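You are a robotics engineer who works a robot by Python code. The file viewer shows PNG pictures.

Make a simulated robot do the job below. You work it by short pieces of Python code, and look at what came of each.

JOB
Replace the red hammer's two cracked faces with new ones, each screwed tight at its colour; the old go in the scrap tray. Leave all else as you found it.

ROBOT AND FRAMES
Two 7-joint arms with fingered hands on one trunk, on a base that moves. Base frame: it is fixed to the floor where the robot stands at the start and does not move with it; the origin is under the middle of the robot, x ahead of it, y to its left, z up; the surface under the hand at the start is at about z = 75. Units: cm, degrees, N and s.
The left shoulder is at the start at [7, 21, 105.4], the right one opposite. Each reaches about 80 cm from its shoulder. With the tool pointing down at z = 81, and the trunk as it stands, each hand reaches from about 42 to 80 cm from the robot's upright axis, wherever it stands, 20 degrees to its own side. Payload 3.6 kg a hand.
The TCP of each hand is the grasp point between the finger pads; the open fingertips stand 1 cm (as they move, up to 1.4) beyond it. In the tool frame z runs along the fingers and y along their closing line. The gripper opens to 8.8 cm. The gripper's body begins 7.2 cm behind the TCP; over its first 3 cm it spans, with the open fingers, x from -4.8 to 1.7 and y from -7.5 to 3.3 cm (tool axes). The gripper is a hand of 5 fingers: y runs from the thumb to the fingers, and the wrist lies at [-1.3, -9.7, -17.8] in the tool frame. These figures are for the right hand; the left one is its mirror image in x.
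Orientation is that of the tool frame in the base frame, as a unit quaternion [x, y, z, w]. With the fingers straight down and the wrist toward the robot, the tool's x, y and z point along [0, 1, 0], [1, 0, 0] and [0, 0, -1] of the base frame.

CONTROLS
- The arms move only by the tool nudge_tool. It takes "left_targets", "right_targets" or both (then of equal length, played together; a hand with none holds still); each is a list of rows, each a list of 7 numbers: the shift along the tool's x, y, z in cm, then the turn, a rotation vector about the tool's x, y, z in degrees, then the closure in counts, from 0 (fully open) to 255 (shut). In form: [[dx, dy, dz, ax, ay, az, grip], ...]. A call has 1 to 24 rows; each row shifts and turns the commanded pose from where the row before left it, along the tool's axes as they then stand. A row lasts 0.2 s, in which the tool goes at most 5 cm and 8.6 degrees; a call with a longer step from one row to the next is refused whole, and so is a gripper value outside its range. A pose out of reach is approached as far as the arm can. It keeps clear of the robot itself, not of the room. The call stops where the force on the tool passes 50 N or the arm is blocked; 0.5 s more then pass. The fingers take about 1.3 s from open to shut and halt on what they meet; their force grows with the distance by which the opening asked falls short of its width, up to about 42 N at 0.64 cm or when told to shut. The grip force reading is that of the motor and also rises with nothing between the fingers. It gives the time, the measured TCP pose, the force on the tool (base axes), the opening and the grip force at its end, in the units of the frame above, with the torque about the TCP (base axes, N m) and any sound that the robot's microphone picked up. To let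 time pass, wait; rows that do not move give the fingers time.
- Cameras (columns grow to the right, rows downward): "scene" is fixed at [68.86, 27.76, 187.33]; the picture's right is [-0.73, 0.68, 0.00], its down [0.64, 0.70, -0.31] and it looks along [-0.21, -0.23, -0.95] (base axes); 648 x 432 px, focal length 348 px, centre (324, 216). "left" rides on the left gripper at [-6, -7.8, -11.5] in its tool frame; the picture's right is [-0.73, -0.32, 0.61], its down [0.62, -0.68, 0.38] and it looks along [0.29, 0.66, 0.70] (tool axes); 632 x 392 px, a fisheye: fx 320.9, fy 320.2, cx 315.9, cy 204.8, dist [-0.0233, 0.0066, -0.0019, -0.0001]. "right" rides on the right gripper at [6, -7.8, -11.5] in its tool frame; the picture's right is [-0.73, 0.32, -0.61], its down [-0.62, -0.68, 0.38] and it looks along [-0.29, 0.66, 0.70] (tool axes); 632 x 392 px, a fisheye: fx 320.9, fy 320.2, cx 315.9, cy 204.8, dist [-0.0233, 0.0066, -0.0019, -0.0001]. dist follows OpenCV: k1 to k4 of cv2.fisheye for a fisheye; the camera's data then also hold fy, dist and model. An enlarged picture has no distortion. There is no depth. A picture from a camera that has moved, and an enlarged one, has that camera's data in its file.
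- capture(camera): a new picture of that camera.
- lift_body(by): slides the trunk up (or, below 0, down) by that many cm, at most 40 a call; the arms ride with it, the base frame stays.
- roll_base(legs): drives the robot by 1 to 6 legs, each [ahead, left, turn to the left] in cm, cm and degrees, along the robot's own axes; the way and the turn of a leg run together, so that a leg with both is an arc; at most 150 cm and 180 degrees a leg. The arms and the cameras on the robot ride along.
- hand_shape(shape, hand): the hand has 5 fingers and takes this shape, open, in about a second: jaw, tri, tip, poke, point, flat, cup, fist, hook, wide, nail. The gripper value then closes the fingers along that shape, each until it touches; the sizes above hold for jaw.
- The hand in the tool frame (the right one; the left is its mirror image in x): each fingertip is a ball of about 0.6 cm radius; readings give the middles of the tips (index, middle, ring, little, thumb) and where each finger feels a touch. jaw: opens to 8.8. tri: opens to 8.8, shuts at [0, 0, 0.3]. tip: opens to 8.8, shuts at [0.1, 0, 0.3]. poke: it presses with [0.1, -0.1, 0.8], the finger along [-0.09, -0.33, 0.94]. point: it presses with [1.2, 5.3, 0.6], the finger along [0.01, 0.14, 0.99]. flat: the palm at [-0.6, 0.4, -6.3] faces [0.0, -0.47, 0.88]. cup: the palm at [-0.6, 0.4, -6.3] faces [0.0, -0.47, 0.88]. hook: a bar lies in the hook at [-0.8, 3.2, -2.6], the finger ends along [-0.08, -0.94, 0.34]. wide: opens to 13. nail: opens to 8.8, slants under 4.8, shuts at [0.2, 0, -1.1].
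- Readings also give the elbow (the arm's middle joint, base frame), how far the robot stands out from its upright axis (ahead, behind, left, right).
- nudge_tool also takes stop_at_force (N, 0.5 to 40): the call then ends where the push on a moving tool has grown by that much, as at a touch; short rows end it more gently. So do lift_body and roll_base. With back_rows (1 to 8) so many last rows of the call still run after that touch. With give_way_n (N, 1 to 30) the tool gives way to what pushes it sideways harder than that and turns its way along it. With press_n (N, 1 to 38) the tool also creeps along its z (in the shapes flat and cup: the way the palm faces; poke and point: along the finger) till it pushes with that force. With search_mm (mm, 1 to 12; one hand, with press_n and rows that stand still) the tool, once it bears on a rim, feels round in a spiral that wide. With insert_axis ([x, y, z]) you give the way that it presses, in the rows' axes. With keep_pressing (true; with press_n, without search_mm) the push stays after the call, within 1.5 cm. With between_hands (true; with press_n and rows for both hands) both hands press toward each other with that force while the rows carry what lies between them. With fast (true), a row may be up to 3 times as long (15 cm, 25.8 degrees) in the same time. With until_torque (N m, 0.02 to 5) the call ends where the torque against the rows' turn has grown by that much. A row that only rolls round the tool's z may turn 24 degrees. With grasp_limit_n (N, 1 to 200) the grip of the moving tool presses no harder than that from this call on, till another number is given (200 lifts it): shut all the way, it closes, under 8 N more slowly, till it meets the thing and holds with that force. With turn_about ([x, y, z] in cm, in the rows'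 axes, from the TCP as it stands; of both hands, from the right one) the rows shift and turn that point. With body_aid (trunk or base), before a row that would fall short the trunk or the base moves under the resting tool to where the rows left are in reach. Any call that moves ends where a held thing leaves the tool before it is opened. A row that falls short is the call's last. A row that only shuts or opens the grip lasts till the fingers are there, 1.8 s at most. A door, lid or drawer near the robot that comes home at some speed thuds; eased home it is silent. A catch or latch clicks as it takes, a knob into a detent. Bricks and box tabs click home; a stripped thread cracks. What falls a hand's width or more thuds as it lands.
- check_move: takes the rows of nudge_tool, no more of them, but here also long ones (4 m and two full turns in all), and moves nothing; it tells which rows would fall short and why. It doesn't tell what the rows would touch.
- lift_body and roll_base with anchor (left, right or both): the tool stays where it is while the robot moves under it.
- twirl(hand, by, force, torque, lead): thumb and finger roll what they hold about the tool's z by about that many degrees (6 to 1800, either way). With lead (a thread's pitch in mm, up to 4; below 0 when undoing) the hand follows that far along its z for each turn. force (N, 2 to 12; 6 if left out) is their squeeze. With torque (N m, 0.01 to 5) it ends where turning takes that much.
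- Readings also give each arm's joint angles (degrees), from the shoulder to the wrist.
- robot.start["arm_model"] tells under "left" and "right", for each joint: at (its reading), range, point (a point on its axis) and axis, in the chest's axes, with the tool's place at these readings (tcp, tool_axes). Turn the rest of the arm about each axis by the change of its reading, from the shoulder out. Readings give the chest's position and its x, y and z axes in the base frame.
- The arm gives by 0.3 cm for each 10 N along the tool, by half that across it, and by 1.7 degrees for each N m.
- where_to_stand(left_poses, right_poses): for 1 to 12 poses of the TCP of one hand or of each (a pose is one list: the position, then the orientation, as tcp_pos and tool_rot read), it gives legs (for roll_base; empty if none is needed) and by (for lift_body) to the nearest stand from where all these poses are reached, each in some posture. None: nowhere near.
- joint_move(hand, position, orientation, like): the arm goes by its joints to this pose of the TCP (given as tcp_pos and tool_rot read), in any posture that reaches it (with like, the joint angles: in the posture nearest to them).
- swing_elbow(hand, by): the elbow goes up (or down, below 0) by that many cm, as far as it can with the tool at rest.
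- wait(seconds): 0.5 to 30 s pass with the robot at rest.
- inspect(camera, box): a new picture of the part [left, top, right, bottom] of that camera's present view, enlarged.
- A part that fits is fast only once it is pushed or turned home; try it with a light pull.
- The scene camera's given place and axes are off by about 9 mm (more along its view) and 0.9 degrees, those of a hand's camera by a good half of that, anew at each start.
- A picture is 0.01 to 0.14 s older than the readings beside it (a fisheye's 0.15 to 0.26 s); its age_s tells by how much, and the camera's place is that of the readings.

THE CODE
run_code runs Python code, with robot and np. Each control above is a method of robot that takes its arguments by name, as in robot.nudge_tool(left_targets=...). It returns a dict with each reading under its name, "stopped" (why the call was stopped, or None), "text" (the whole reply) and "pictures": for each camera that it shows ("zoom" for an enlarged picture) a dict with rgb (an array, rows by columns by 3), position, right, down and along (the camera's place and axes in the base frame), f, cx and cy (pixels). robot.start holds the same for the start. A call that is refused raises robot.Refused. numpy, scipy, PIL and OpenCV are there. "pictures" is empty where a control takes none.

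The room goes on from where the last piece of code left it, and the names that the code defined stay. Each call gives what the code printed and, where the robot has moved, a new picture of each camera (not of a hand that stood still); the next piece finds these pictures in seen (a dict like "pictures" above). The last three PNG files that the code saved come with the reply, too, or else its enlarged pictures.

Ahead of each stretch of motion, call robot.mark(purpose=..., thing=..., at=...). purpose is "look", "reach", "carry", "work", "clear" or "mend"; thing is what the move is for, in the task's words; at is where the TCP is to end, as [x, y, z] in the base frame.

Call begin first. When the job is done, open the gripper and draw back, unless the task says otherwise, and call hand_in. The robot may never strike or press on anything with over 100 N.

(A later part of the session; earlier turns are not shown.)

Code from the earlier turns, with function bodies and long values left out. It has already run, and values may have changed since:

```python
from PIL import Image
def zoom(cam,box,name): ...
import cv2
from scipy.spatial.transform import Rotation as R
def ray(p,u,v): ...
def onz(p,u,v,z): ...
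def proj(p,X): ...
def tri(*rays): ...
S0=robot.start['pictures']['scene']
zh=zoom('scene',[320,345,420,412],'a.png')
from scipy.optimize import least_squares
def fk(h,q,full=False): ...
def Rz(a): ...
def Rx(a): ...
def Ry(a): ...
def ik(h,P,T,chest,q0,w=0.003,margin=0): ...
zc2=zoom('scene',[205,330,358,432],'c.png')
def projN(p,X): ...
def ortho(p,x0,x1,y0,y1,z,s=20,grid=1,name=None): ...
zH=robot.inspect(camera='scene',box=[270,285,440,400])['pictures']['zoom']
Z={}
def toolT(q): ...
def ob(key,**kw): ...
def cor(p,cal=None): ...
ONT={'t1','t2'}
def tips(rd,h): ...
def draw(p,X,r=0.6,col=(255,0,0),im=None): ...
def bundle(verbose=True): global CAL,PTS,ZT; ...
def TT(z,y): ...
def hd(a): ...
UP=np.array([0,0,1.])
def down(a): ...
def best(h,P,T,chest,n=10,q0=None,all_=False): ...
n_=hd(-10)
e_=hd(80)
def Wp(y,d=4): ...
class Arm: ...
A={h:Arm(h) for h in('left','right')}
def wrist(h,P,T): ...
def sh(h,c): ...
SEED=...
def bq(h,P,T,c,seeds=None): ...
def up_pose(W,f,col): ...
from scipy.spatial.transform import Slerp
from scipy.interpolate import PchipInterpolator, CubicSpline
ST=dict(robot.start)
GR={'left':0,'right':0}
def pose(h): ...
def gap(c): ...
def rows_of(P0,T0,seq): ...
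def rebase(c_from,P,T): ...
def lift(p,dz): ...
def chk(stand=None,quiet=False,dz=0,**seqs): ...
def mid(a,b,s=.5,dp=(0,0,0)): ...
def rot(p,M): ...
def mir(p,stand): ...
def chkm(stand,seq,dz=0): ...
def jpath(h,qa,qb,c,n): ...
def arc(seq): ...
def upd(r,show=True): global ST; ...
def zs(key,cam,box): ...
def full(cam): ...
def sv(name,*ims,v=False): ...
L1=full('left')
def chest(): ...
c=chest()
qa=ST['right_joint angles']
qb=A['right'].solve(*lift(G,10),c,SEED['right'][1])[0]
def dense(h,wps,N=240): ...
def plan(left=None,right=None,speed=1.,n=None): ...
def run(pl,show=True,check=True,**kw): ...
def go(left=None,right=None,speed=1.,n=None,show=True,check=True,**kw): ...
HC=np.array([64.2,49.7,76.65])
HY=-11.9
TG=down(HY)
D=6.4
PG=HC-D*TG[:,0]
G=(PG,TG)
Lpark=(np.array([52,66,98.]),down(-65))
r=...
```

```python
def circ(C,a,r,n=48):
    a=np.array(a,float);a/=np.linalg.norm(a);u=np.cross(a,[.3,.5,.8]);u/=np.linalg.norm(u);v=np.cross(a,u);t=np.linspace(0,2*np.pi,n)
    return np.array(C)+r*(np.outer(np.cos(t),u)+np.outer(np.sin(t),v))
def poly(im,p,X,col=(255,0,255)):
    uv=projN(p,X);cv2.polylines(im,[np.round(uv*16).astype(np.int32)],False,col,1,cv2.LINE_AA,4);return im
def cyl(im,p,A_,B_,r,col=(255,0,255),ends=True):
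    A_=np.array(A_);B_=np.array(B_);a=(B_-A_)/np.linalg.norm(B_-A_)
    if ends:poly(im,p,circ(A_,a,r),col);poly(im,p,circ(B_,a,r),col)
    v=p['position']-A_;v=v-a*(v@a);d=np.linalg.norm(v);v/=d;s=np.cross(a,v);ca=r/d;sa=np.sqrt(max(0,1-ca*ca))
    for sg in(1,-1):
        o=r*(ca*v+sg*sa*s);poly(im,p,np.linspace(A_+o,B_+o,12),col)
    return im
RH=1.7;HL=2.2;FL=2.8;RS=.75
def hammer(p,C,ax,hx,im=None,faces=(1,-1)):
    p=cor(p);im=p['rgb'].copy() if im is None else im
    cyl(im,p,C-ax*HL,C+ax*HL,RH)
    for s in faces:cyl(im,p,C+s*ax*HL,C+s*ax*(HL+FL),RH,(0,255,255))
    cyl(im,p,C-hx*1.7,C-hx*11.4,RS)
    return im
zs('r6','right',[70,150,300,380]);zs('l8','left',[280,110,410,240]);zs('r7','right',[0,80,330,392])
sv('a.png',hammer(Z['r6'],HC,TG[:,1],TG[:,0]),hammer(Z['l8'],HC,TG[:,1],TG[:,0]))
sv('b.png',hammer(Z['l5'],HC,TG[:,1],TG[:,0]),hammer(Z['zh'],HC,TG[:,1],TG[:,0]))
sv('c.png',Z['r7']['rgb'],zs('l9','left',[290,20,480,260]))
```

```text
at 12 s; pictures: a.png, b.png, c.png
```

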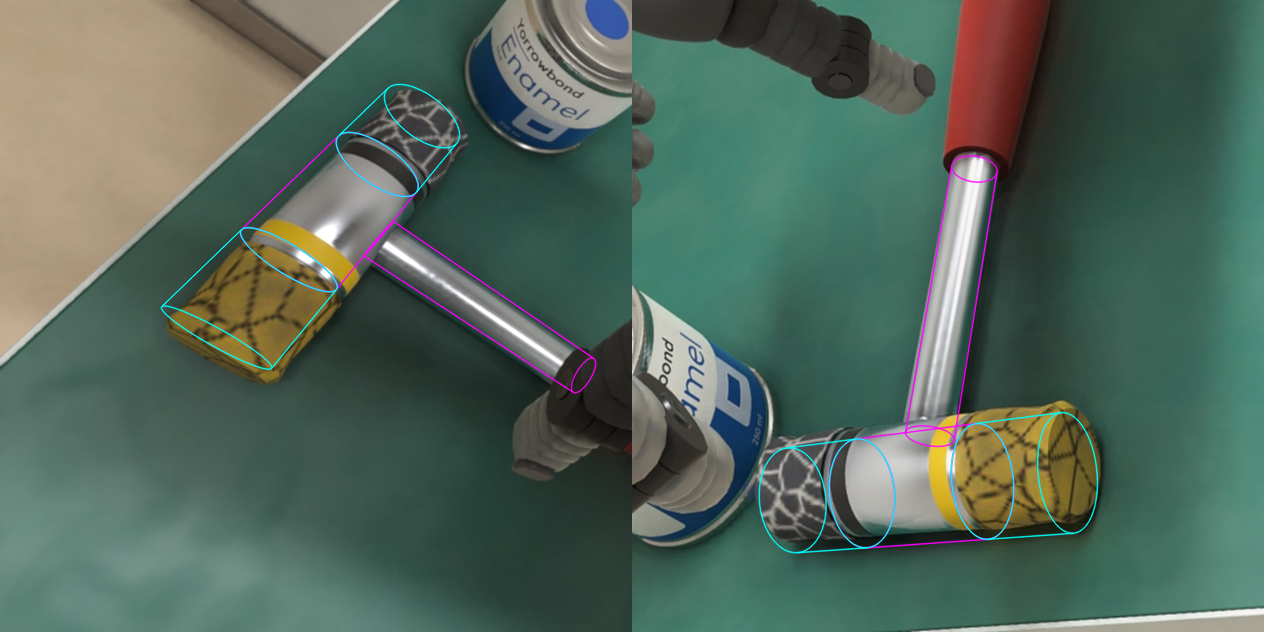

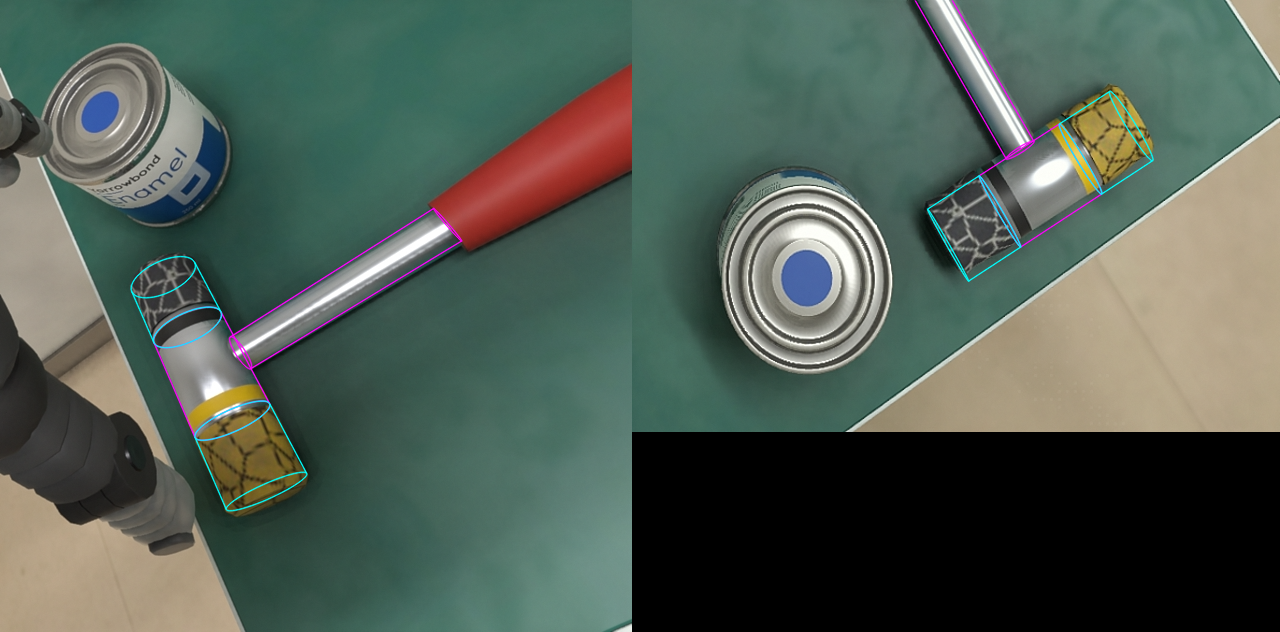

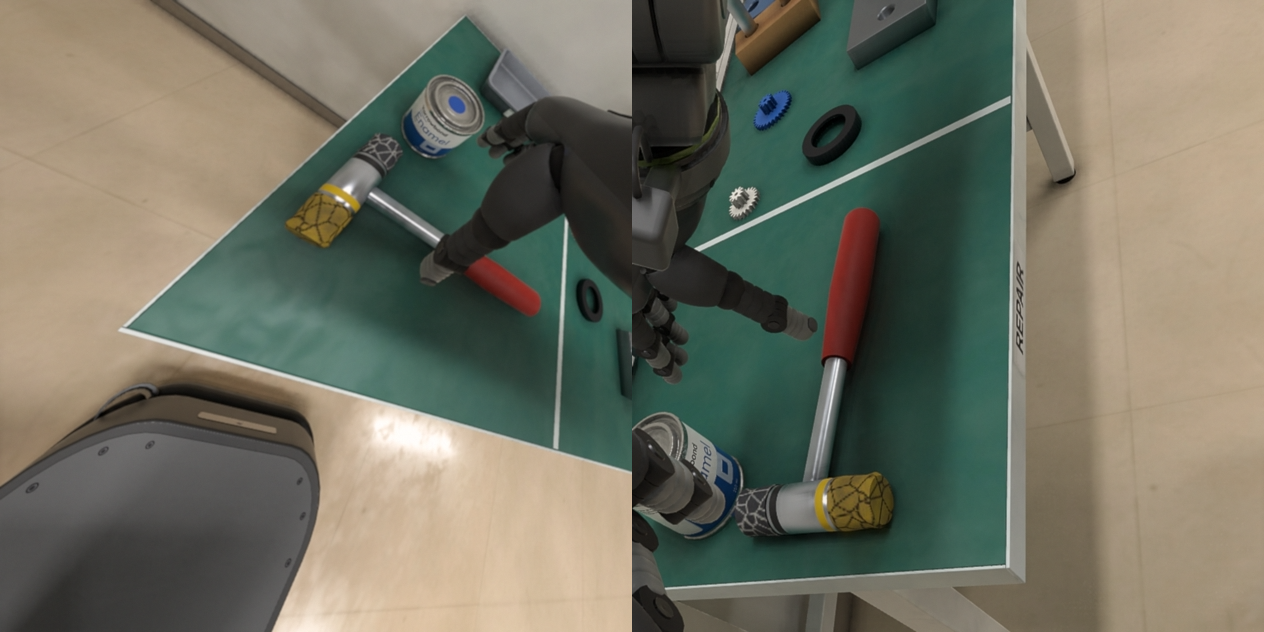

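```python
print('leg foot',onz(cor(Z['l9']),433,180,0), n_@onz(cor(Z['l9']),433,180,0))
ob('r7',tin=(457,103),c0=(120,329),t1=(556,447));ob('l9',t1=(378,100),c0=(377,567),wg=(108,198),bg=(136,102));ONT.add('c0')
bundle();print(PTS['c0'],PTS['t1'],PTS['tin'])
HC=np.array([64.12,49.52,76.66]);PG=HC-D*TG[:,0]+[0,0,-.1];G=(PG,TG);FL=3.0
robot.mark(purpose='reach',thing='red hammer',at=PG.tolist())
go(right=[(PG+[0,0,4],TG,gap(4.4)),(PG,TG,gap(4.0))],speed=.6)
r=upd(robot.nudge_tool(right_targets=[[0,0,0,0,0,0,255]]));GR['right']=255
print(r['right_fingertips'])
```

```text
leg foot [ 48.89 -56.78   0.  ] 58.003265283303854
{'scene': array([ 0.01,  0.63,  1.36,  0.37, -0.14,  0.83]), 'left': array([-0.29,  0.13, -0.26, -0.2 , -0.31,  0.32]), 'right': array([-0.69, -0.19, -0.28, -0.12, -0.32, -0.1 ])} 75.01523294488787 sd [0.38 0.35 0.2  0.18 0.19 0.08 0.09 0.08 0.08 0.11 0.13 0.08 0.08 0.1  0.09 0.18 0.13 0.08 0.11]
rms 0.6924061261626218 [('s1', 'cFL', array([-3.2, -0.6])), ('r1', 'cNR', array([-2. ,  0.8])), ('r1', 'cFL', array([-2.8,  1.5])), ('l6', 'bg', array([2.4, 0.1])), ('r5', 'ring', array([2.5, 1.2]))]
[52.68 55.78 75.01] [46.72 19.33 75.02] [74.45 44.61 82.26]
t 13.8 stopped: None
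   right joints allow a turn about the tool's z of [60.0, -50.0]
  left [51.91 66.1  98.14] F [0.6, -0.1, -0.8] M [-0.03, -0.01, 0.0] gap 8.61 gf 0.1 q [110, 88, -88, 129, 112, -70, -11]
  right [62.87 43.3  76.59] F [0.5, 0.2, 0.2] M [-0.01, 0.01, 0.01] gap 3.88 gf 0.0 q [98, 4, -120, 94, 55, -65, 108]
t 16.6 stopped: None
   left_mean force [-0.02, 0.0, -0.11]
   right_mean force [0.2, -0.03, -0.11]
   right_touch [[0.8, 1.52, -2.03], [-0.76, 0.7, -1.41], None, [-3.62, 0.1, -1.3], [0.2, -0.36, -1.94]]
   right joints allow a turn about the tool's z of [60.0, -50.0]
  left [51.93 66.1  98.15] F [-0.2, -0.2, 1.4] M [0.0, 0.01, 0.02] gap 8.61 gf 0.1 q [110, 88, -88, 129, 112, -70, -11]
  right [62.91 43.34 76.62] F [0.7, 0.0, -0.4] M [0.1, -0.01, 0.0] gap 0.16 gf 41.5 q [98, 4, -120, 94, 55, -65, 108]
[[0.51, 0.6, 0.32], [-0.82, -0.66, -0.31], [-2.14, -0.01, -0.3], [-3.66, 0.35, -1.08], [0.2, 0.49, -0.28]]
at 17 s; pictures: scene, right
```

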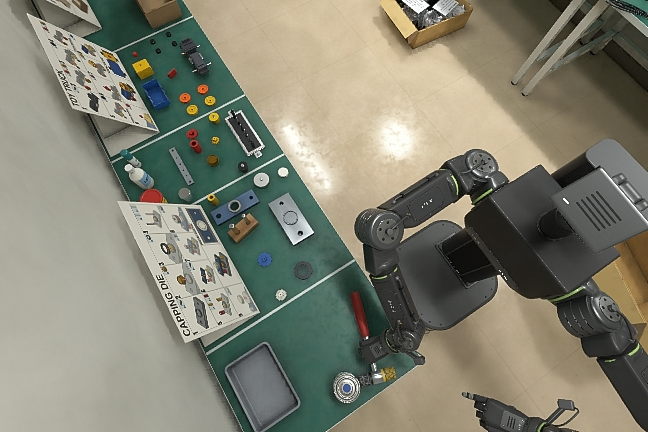

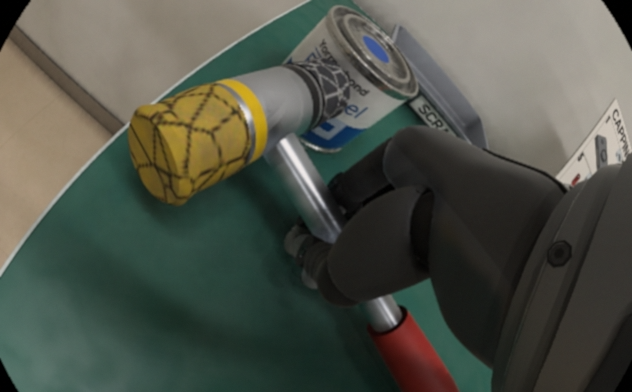

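```python
sv('a.png',zs('r8','right',[100,20,480,392]),zs('l10','left',[220,50,420,250]))
sv('b.png',zs('s5','scene',[300,280,450,410]))
sv('c.png',zs('r9','right',[110,40,380,260]),zs('l11','left',[265,115,385,235]))
print(robot.wait.__doc__)
```

```text
None
at 17 s; pictures: a.png, b.png, c.png
```

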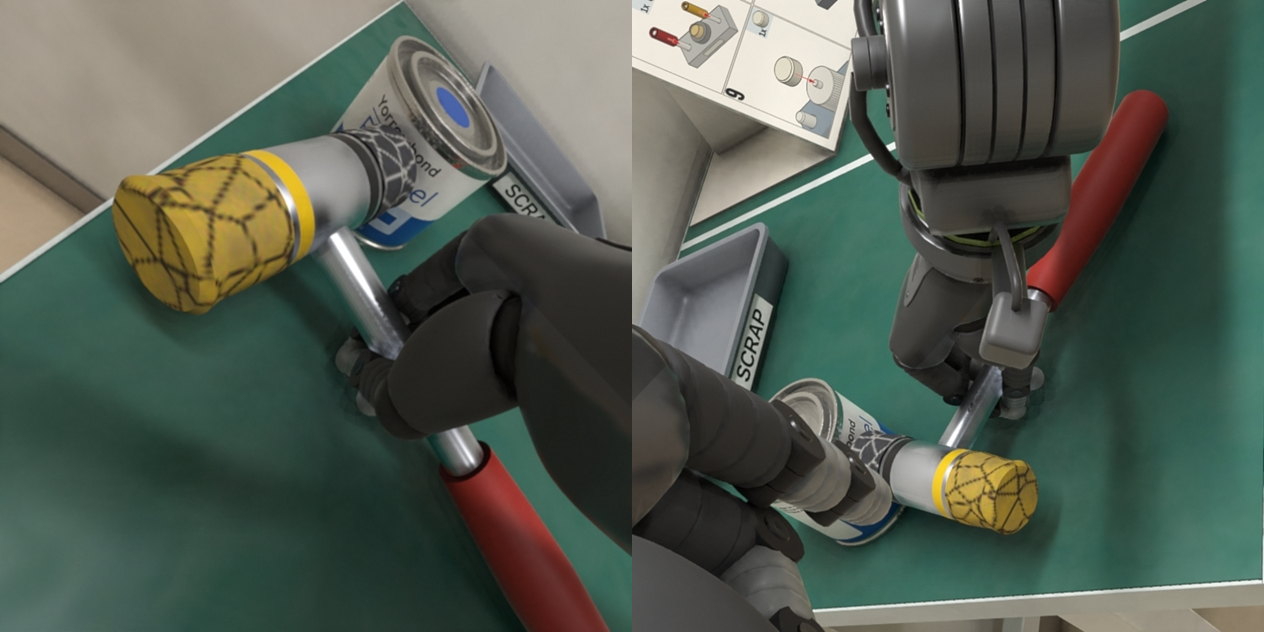

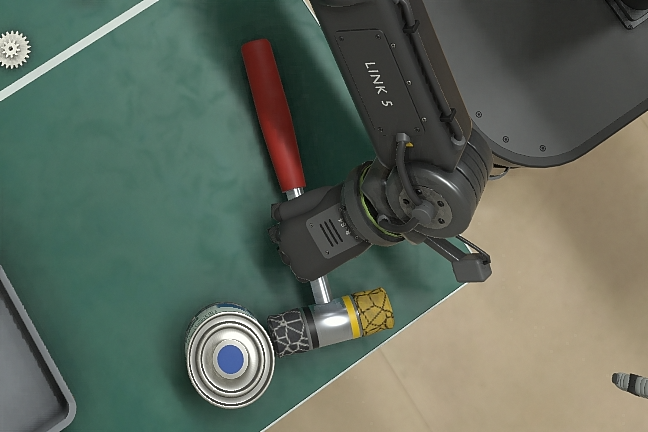

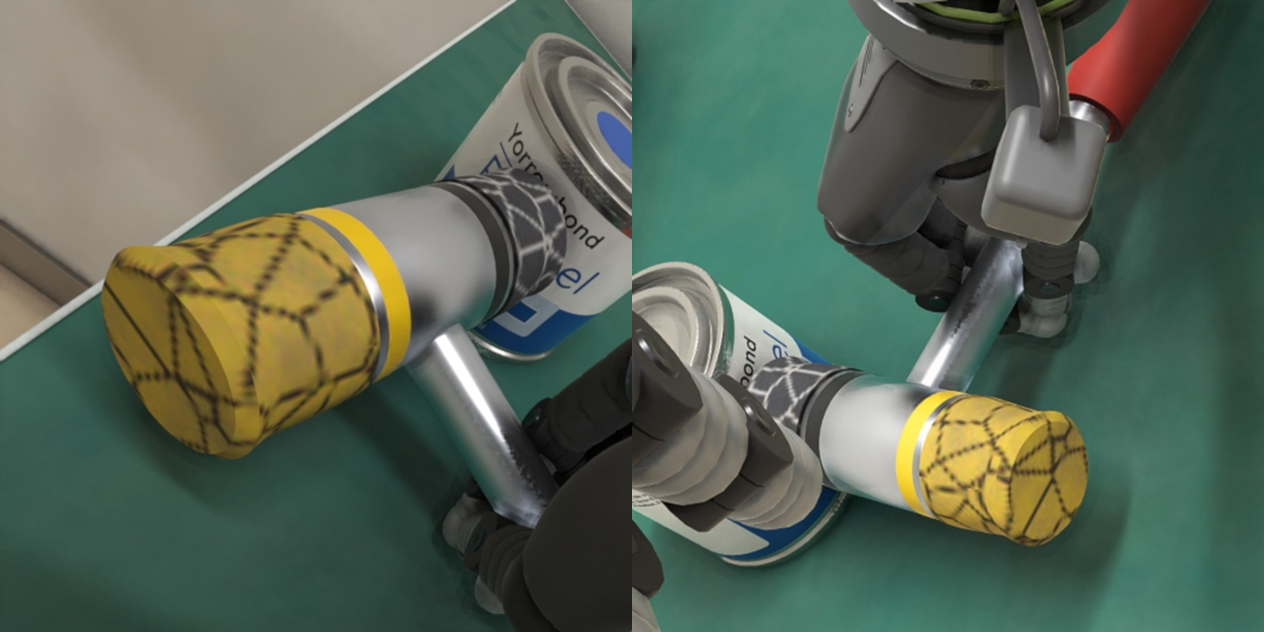

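```python
print('tin now',tri(ray(cor(Z['s5']),230,360),ray(cor(Z['r8']),453,108)),'before',PTS['tin'])
def linedist(o,d,C,a):
    n=np.cross(d,a);return abs((o-C)@n)/np.linalg.norm(n)
def circdist(p,uv,C,a,r):
    X=circ(C,a,r,360);q=projN(p,X);i=np.argmin(np.linalg.norm(q-uv,axis=1))
    t=q[(i+1)%359]-q[i-1 if i else 358];t/=np.linalg.norm(t);e=q[i]-uv
    return (e[0]*t[1]-e[1]*t[0])*((X[i]-p['position'])@p['along'])/p['f']
def fitham(obs,C0,M0,prior=(3,.5)):
    # M columns: hx (toward head), ax (toward black), third
    def f(x):
        C=C0+x[:3];M=R.from_rotvec(x[3:]).as_matrix()@M0;r=[]
        for k,kind,pts in obs:
            p=cor(Z[k]);w=.5 if p['cam']=='scene' else 1
            for uv in pts:
                o,d=ray(p,*uv)
                if kind=='head':r.append(w*(linedist(o,d,C,M[:,1])-RH))
                elif kind=='shaft':r.append(w*(linedist(o,d,C,M[:,0])-RS))
                elif kind[0]=='circ':r.append(w*circdist(p,np.array(uv,float),C+M[:,1]*kind[1],M[:,1],kind[2]))
                elif kind[0]=='pt':
                    X=C+M@np.array(kind[1]);r+=list(w*.5*np.cross(d,X-o))
        return np.r_[r,.05*x[:3]/prior[0],.05*x[3:]/prior[1]]
    s=least_squares(f,np.zeros(6),loss='soft_l1',f_scale=.07)
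    print('fit rms',np.sqrt(np.mean(s.fun**2)).round(3),'max',np.abs(s.fun).max().round(2))
    return C0+s.x[:3],R.from_rotvec(s.x[3:]).as_matrix()@M0
RS=.72
obs=[('r9','head',[(330,207),(400,191),(440,181),(410,362),(490,312)]),('r9','shaft',[(412,372),(450,438),(490,503),(463,330),(505,400),(535,452)]),
('l11','head',[(228,373),(268,382),(208,490),(268,507)]),('l11','shaft',[(280,372),(323,298),(336,385),(368,330)]),
('s5','head',[(310,305),(340,298),(320,347),(350,340)]),('s5',('pt',(-11.4,0,0)),[(293,190)]),('s5',('pt',(-24.9,0,0)),[(256,41)]),
('r8','shaft',[(432,440),(472,428)]),('l10',('pt',(-24.9,0,0)),[(513,102)])]
C,M=fitham(obs,HC+[0,0,2],Rz(-17)@TG)
def inhand(C,M):
    P,T=pose('right');return T.T@(C-P),T.T@M
HI=inhand(C,M);print(C,M,HI[0],np.degrees(R.from_matrix(HI[1]).as_rotvec()))
def ham(k,C,M,**kw):return hammer(Z[k],C,M[:,1],M[:,0],**kw)
sv('a.png',ham('r9',C,M),ham('l11',C,M));sv('b.png',ham('s5',C,M))
e=circ(C+M[:,1]*5.2,M[:,1],1.75);print('gap to tin',np.min(np.linalg.norm(e[:,:2]-PTS['tin'][:2],axis=1))-3.85,'handle end',C-M[:,0]*24.9)
```

```text
tin now (array([74.53, 44.52, 81.98]), [0.07, 0.07]) before [74.45 44.61 82.26]
fit rms 0.055 max 0.17
[66.34 48.53 79.37] [[ 0.48  0.87  0.07]
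 [ 0.87 -0.49  0.09]
 [ 0.11  0.02 -0.99]] [ 5.8   2.3  -2.72] [-1.57  5.69 17.21]
gap to tin -0.08299328557956587 handle end [54.3  26.9  76.72]
at 17 s; pictures: a.png, b.png
```

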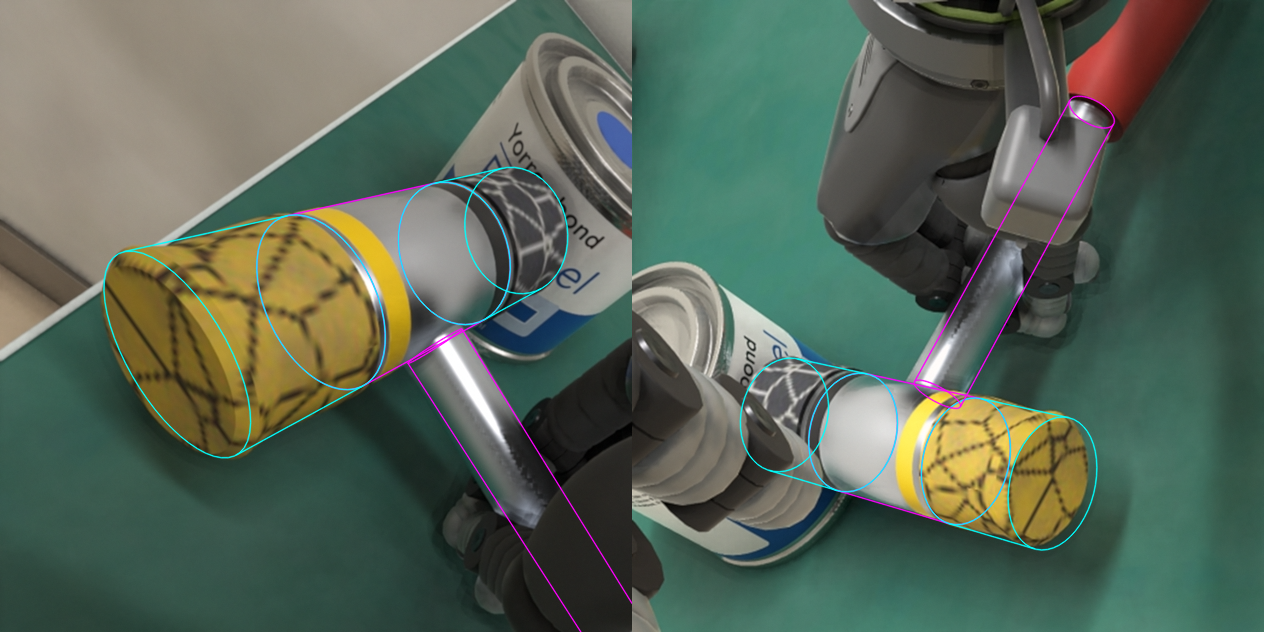

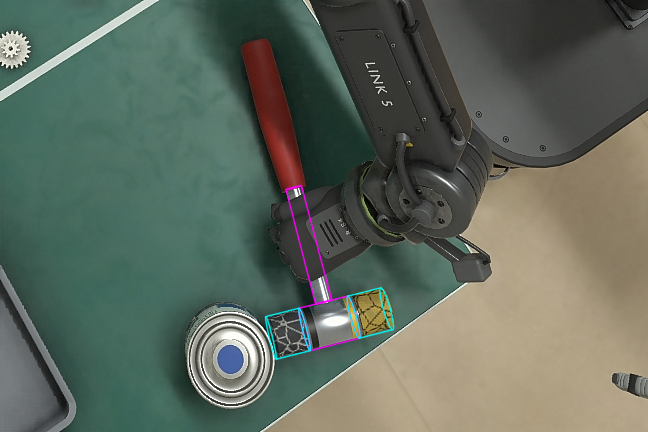

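```python
def hpose(C,M):
    T=M@HI[1].T;return C-T@HI[0],T
def hnow():
    P,T=pose('right');return P+T@HI[0],T@HI[1]
def Mup(a,col):
    hx=hd(a);ax=UP if col=='b' else -UP;return np.stack([hx,ax,np.cross(hx,ax)],1)
HANDR=np.array([[0,0,.3,.7],[-3.6,.3,-1,.8],[-3.8,2.4,-4,1],[.8,2.8,-3.5,1.1],[-1,3,-3.5,1.1],[1,2.2,-7.5,1.3],[-3.6,1.8,-7.5,1.3],[0,-2.5,-2.5,1.1],[0,-3,-6,1.6],[-1.3,-3.5,-10,3.6],[-1.3,-6.4,-13.4,4.3],[-1.3,-9.7,-17.8,5.5],[6.5,-8.6,-12.5,2.2]])
def spheres(h,P,T,hammer=False):
    s=HANDR.copy()
    if h=='left':s[:,0]*=-1
    s[:,:3]=P+s[:,:3]@T.T
    if hammer:
        C=P+T@HI[0];M=T@HI[1]
        hs=[[*(C+M[:,1]*t),1.8] for t in(-3.9,-2,0,2,3.9)]+[[*(C-M[:,0]*t),1.35] for t in(12,16,20,23.7)]
        s=np.vstack([s,hs])
    return s
def clear_table(s):
    u=s[:,:3]@n_-42.62;v=e_@PTS['c0']-s[:,:3]@e_;z=s[:,2]-75
    d=np.sqrt(np.minimum(u,0)**2+np.minimum(v,0)**2+np.maximum(z,0)**2+np.minimum(z+3,0)**2)-s[:,3]
    return d.min(),d.argmin()
def clear_tin(s):
    r=np.linalg.norm(s[:,:2]-PTS['tin'][:2],axis=1)-3.9;z=s[:,2]-82.2
    return (np.hypot(np.maximum(r,0),np.maximum(z,0))-s[:,3]).min()
def report(pl,ham=True):
    n=len(next(iter(pl.values())));out=[]
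    for i in range(n):
        S={h:spheres(h,*(pl[h][i][:2] if h in pl else pose(h)),ham and h=='right') for h in('left','right')}
        dd=(np.linalg.norm(S['left'][:,None,:3]-S['right'][None,:,:3],axis=2)-S['left'][:,None,3]-S['right'][None,:,3]).min()
        out.append([min(clear_table(S[h])[0] for h in pl),min(clear_tin(S[h]) for h in pl),dd])
    o=np.array(out);print('rows',n);print('table',o[:,0].round(1));print('tin  ',o[:,1].round(1));print('hands',o[:,2].round(1))
W=Wp(41,4.8);print(W)
P0,T0=pose('right')
YU=hpose(W+[0,0,5.2],Mup(8,'y'))
pl=plan(right=[(P0+[-2.5,0,3],T0),mid(lift((P0,T0),9),lift(YU,7),.5,(-1,0,0)),lift(YU,4)],speed=.85)
report(pl);print(robot.check_move(right_targets=rows_of(*pose('right'),pl['right']))['text'][:300])
```

```text
[55.38 41.   75.  ]
rows 17
table [2.  4.8 6.  6.4 6.8 7.3 7.9 8.5 9.  9.3 8.7 8.  7.2 6.3 5.3 4.1 3.5]
tin   [ 0.6  3.   4.6  5.3  5.8  6.1  6.4  6.7  7.1  7.7  8.4  9.2 10.  11.  12.  13.1 13.7]
hands [13.  11.  10.6 11.1 12.2 13.6 15.1 16.7 17.5 18.  18.6 19.2 20.  20.8 21.7 22.8 23.3]
every row is in reach
right fingertips at the last pose, as now bent (base frame): [[49.2, 42.5, 84.2], [47.8, 41.5, 85.0], [46.7, 41.3, 84.0], [45.6, 40.3, 83.3], [49.0, 41.9, 84.3]]
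at 17 s; pictures: scene
```

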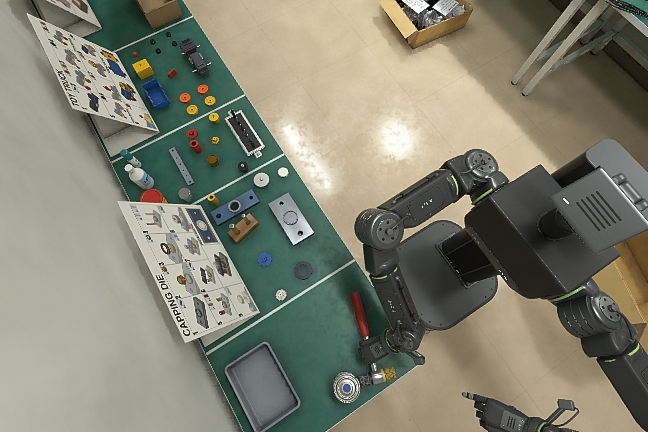

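```python
robot.mark(purpose='carry',thing='red hammer, yellow face up',at=YU[0].tolist())
r=run(pl);print(r['right_fingertips'])
C,M=hnow()
zs('r8','right',[90,30,380,300]);zs('l10','left',[230,60,470,300])
uv=projN(cor(S0),C);zs('s5','scene',[int(uv[0])-50,int(uv[1])-70,int(uv[0])+85,int(uv[1])+20])
sv('a.png',ham('r8',C,M),ham('l10',C,M));sv('b.png',ham('s5',C,M))
```

```text
t 20.3 stopped: stopped in row 17 (right hand): the held thing left the tool; the commanded pose is now the measured one
   right_touch [None, None, None, [-4.19, 1.07, -4.4], [0.15, -0.91, -3.62]]
   right joints allow a turn about the tool's z of [70.0, -150.0]
   stopped in row 17 (right hand) the held thing left the tool; the commanded pose is now the measured one
  left [51.95 66.1  98.12] F [1.3, 0.0, -0.2] M [-0.01, 0.02, 0.01] gap 8.61 gf 0.1 q [110, 88, -88, 129, 112, -70, -11]
  right [50.08 42.25 85.73] F [-0.2, 0.6, -5.2] M [0.33, -0.16, -0.02] gap 0.0 gf 42.0 q [80, 45, -95, 114, 111, -44, 104]
STOPPED stopped in row 17 (right hand): the held thing left the tool; the commanded pose is now the measured one
[[0.42, 0.02, 0.18], [-0.78, -0.85, -0.31], [-2.12, -0.39, -0.3], [-3.49, 0.28, -1.06], [-0.11, 0.79, -0.43]]
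at 20 s; pictures: scene, right, a.png, b.png
```

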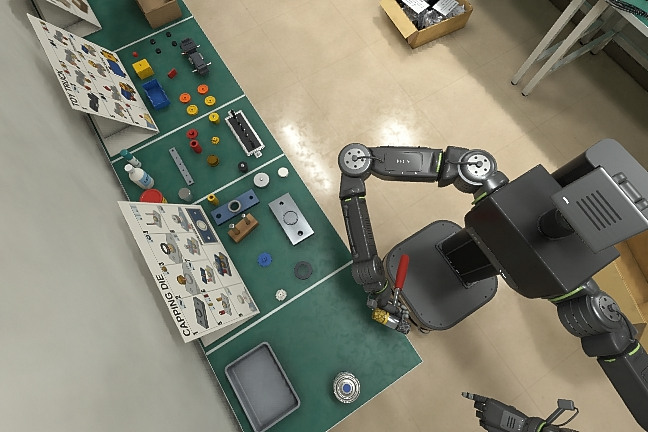

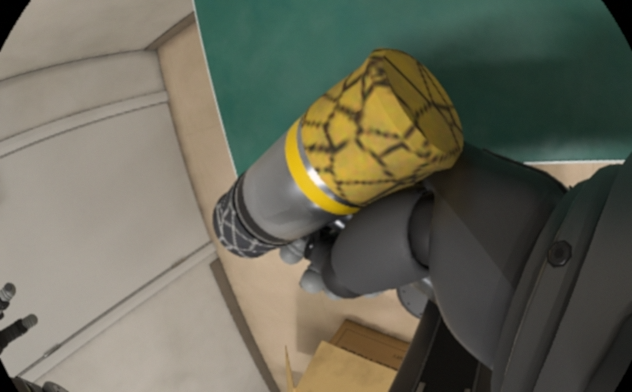

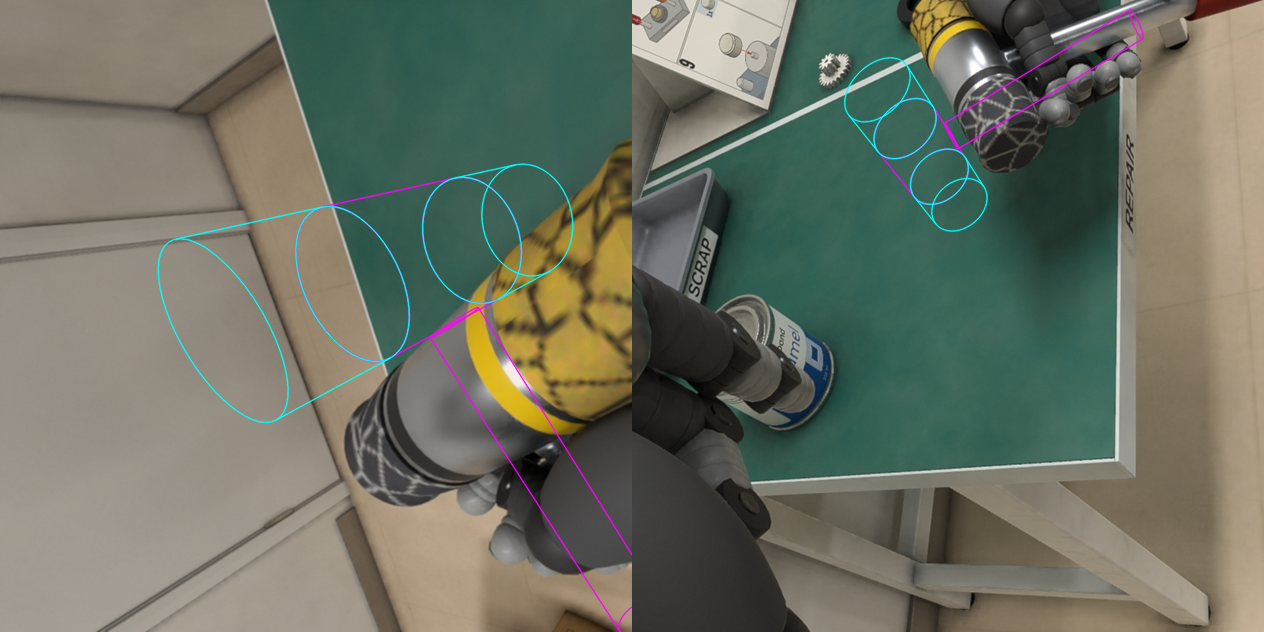

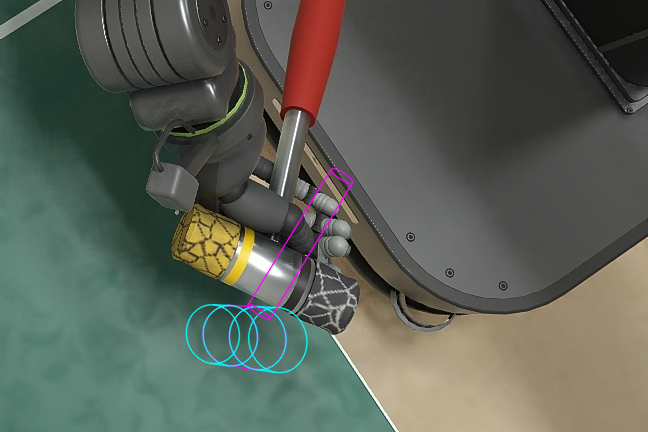

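```python
sv('a.png',zs('r8','right',[190,30,480,300]),zs('l10','left',[300,10,500,170]))
sv('b.png',zs('s5','scene',[320,240,470,340]),zs('s6','scene',[355,290,430,340]),v=True)
sv('c.png',zs('l11','left',[330,30,430,130]))
print(pose('right'))
```

```text
(array([50.08, 42.25, 85.73]), array([[ 0.87,  0.4 , -0.29],
       [ 0.33, -0.03,  0.94],
       [ 0.37, -0.91, -0.16]]))
at 20 s; pictures: a.png, b.png, c.png
```

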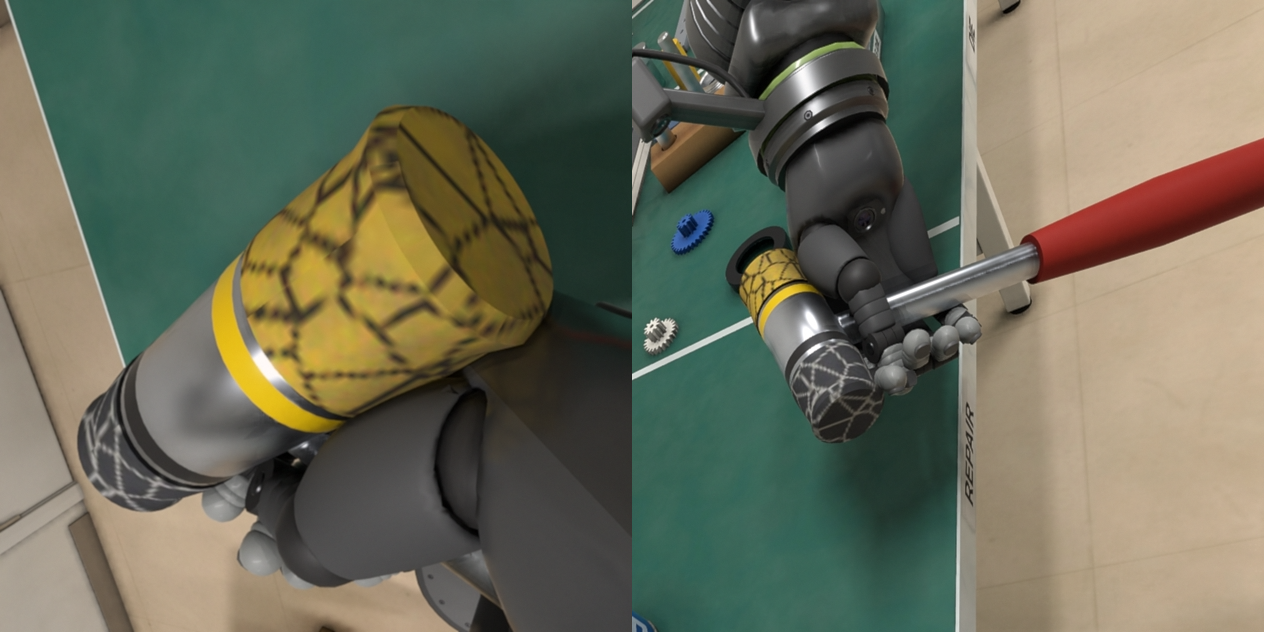

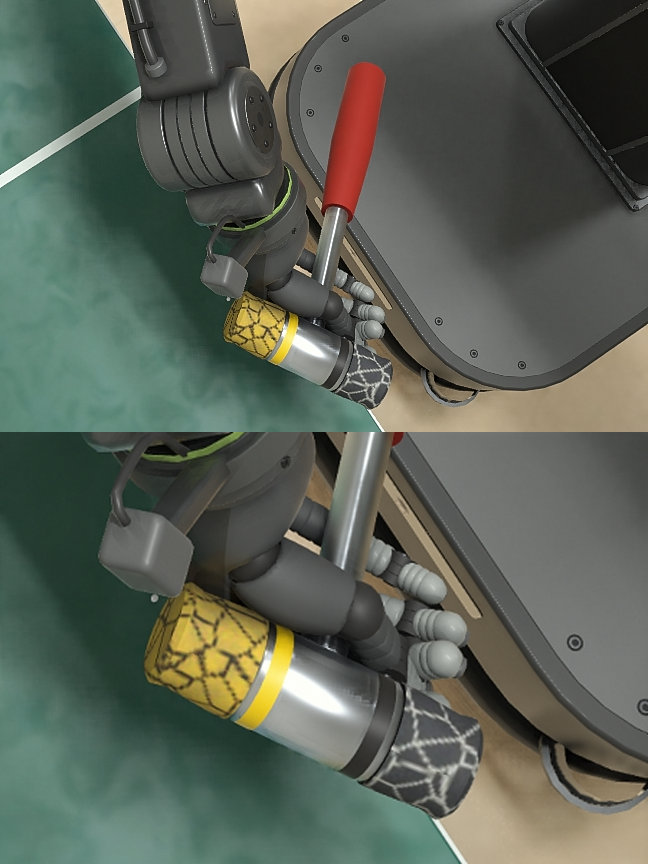

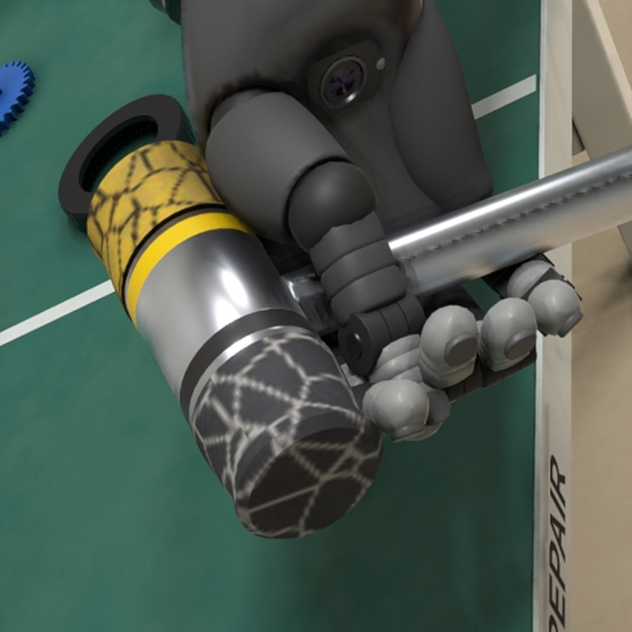

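```python
obs=[('r8','head',[(212,290),(175,322),(145,350),(290,441),(250,468)]),
('r8',('circ',-HL,RH),[(245,255),(248,300),(280,365),(335,410)]),
('l11','head',[(140,335),(165,380),(262,245),(285,290)]),('l11','shaft',[(400,232),(500,193),(620,152),(440,290),(620,219)]),
('l11',('circ',HL,RH),[(205,385),(240,342),(290,325)]),
('s6','head',[(300,202),(365,235),(260,305),(335,339)]),('s5',('pt',(-11.4,0,0)),[(338,212)]),('s5',('pt',(-24.9,0,0)),[(368,70)]),
('s5','shaft',[(323,225),(313,275),(345,225),(333,280)]),('l10',('pt',(-11.4,0,0)),[(400,259)])]
M0=TT(np.cross(hd(15),hd(105)-.6*UP),hd(105)-.6*UP)
print(M0)
C,M=fitham(obs,np.array([53,40,87.]),M0,prior=(6,1))
HI=inhand(C,M);print(C,'\n',M,'\n',HI[0],'\n',HI[1])
sv('a.png',ham('r8',C,M),ham('l11',C,M));sv('b.png',ham('s5',C,M))
print('CoM along handle from head',(np.array([47,35.9,0])-C)[:2]@M[:2,0]/(M[:2,0]@M[:2,0]))
```

```text
[[ 0.97 -0.22 -0.13]
 [ 0.26  0.83  0.5 ]
 [-0.   -0.51  0.86]]
fit rms 0.174 max 0.53
[53.42 39.52 87.27] 
 [[ 0.79 -0.34 -0.51]
 [ 0.39  0.92 -0.  ]
 [ 0.47 -0.2   0.86]] 
 [ 2.56  0.03 -3.8 ] 
 [[ 0.99 -0.06 -0.12]
 [-0.12  0.02 -0.99]
 [ 0.06  1.    0.01]]
CoM along handle from head -8.311869717727834
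at 20 s; pictures: a.png, b.png
```

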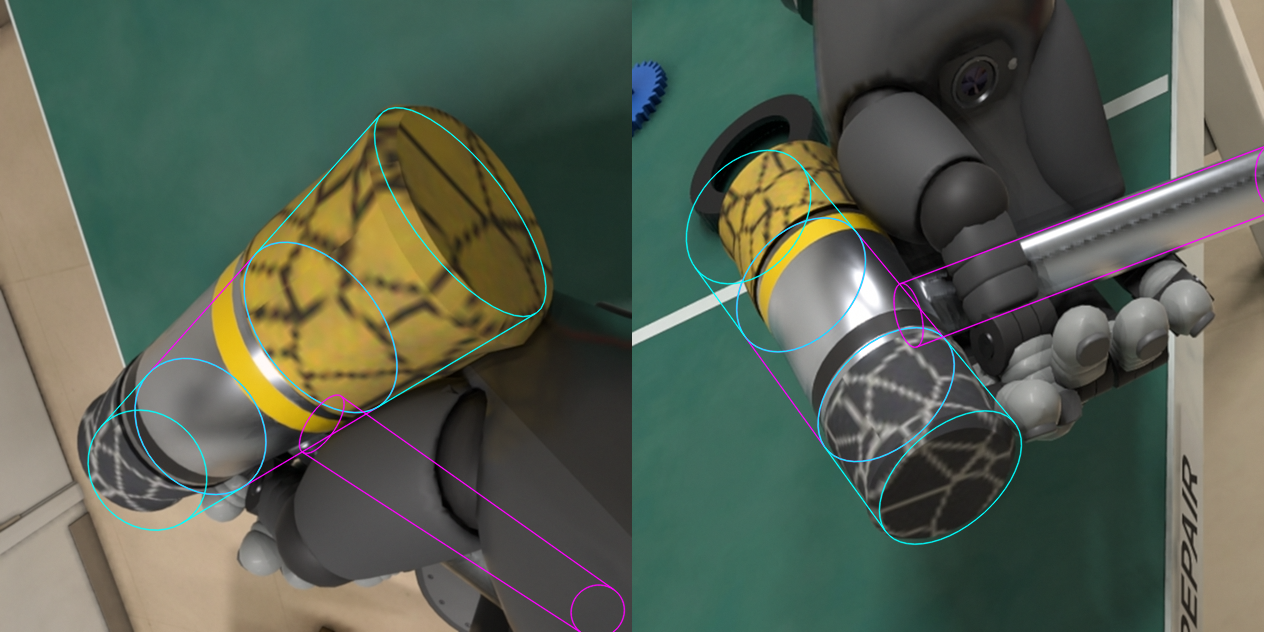

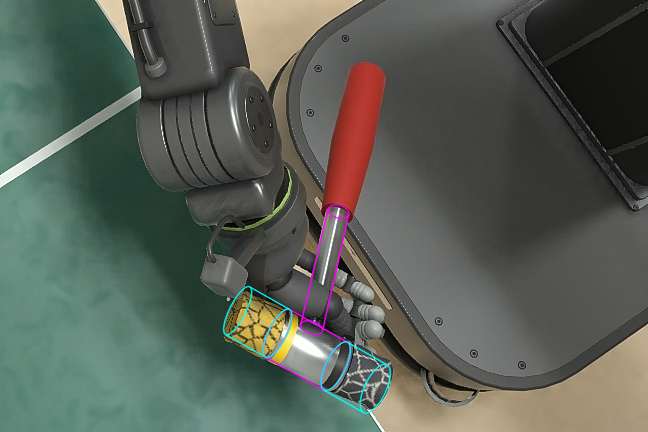

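```python
C0,M0=hnow();E0=C0-M0[:,0]*24.9;print(E0,np.degrees(np.arcsin(M0[2,0])),np.degrees(np.arctan2(M0[1,0],M0[0,0])))
def Mh(head,slope,roll):
    hx=hd(head)*np.cos(np.radians(slope))+UP*np.sin(np.radians(slope));ax=hd(head+90)
    return np.stack([hx,ax,np.cross(hx,ax)],1)@Rx(roll)
roll0=np.degrees(R.from_matrix(Mh(26.3,28,0).T@M0).as_rotvec());print(roll0)
def byend(E,M):return hpose(np.array(E)+M[:,0]*24.9,M)
wps=[byend(E0+[4,-1,3.2],Mh(28,26,-14)),byend([47,25.5,78.3],Mh(42,24,-35)),byend([53.5,24,77.2],Mh(55,22,-60)),byend([55,23.5,76.7],Mh(62,17,-92))]
for w in wps:print(w[0],'z',w[1][:,2],'y',w[1][:,1])
pl=plan(right=wps,speed=.6)
report(pl);print(robot.check_move(right_targets=rows_of(*pose('right'),pl['right']))['text'][:300])
```

```text
[33.64 29.79 75.68] 27.739591121932495 26.176904235515273
[-12.89   0.27  -0.08]
[53.97 41.91 88.24] z [-0.32  0.93 -0.18] y [ 0.39 -0.05 -0.92]
[60.64 42.41 85.69] z [-0.34  0.8  -0.49] y [ 0.54 -0.26 -0.8 ]
[64.34 43.47 82.67] z [-0.2   0.6  -0.77] y [ 0.75 -0.42 -0.52]
[65.49 43.71 79.53] z [ 0.19  0.3  -0.94] y [ 0.82 -0.57 -0.02]
rows 19
table [7.4 7.7 6.5 5.1 3.8 2.8 2.4 2.2 1.9 1.7 1.4 1.3 1.2 1.1 1.1 1.  0.9 0.8 0.7]
tin   [16.  14.7 12.5 10.8  9.5  8.3  7.1  6.   5.   4.1  3.5  3.   2.6  2.4  2.2  2.1  2.   2.   2. ]
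hands [21.9 21.4 21.8 22.3 22.8 23.3 23.8 23.5 22.4 21.3 20.2 19.1 18.  16.9 16.  15.2 14.4 13.9 13.7]
every row is in reach
right fingertips at the last pose, as now bent (base frame): [[65.8, 44.1, 79.4], [64.3, 43.4, 79.5], [63.9, 42.1, 79.0], [63.7, 40.5, 79.3], [66.0, 43.0, 79.8]]
at 20 s; pictures: scene
```

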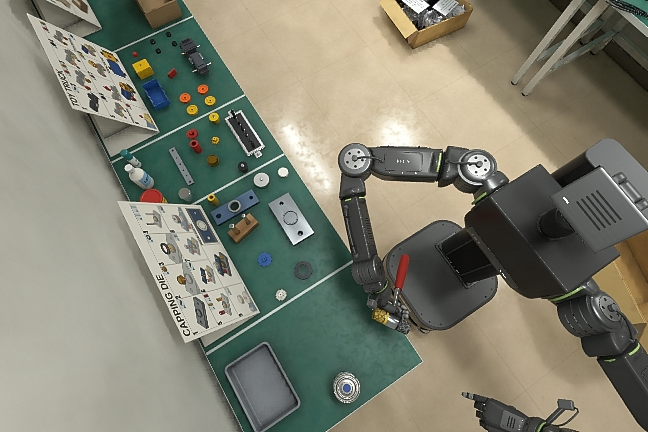

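```python
wps=[byend(E0+[4,-2,3.2],Mh(29,26,-14)),byend([46,23,78.3],Mh(45,24,-30)),byend([52.5,21,76.8],Mh(60,23,-55))]
pl=plan(right=wps,speed=.55);report(pl)
robot.mark(purpose='mend',thing='red hammer, lay it down to grip anew',at=wps[-1][0].tolist())
r=run(pl);print(r['right_fingertips'])
def look(C=None,M=None,rb=[150,20,480,330],draw_=True):
    if C is None:C,M=hnow()
    zs('r8','right',rb)
    Lp=full('left');uv=projN(cor(Lp),C-M[:,0]*4);u,v=int(np.clip(uv[0],90,540)),int(np.clip(uv[1],90,300))
    zs('l10','left',[u-90,v-90,u+90,v+90])
    uv=projN(cor(S0),C-M[:,0]*8);u,v=int(uv[0]),int(min(uv[1],372));zs('s5','scene',[u-90,v-60,u+90,v+60])
    f=(lambda k:ham(k,C,M)) if draw_ else (lambda k:Z[k]['rgb'])
    sv('a.png',f('r8'),f('l10'));sv('b.png',f('s5'))
look()
```

```text
rows 13
table [7.4 7.7 6.9 5.5 4.2 3.1 2.4 2.2 1.9 1.7 1.4 1.1 0.9]
tin   [16.1 15.1 13.4 12.1 11.1 10.2  9.3  8.5  7.8  7.2  6.7  6.4  6.3]
hands [22.1 21.8 22.3 22.8 23.4 23.9 24.3 24.7 24.6 23.7 22.7 21.7 21.1]
t 23.7 stopped: None
   right_touch [None, None, None, [-4.25, 1.11, -3.81], [0.16, -0.76, -3.5]]
   right joints allow a turn about the tool's z of [60.0, -120.0]
  left [51.94 66.09 98.13] F [-0.5, -0.1, 0.9] M [-0.01, -0.01, -0.01] gap 8.61 gf 0.1 q [110, 88, -88, 129, 112, -70, -11]
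  right [61.39 41.39 82.8 ] F [0.3, -0.1, -4.3] M [0.33, -0.08, 0.01] gap 0.0 gf 42.4 q [93, 24, -101, 91, 93, -58, 93]
[[0.42, 0.02, 0.18], [-0.81, -0.86, -0.21], [-2.12, -0.39, -0.3], [-3.33, 0.33, -1.1], [-0.11, 0.79, -0.43]]
at 24 s; pictures: scene, right, a.png, b.png
```

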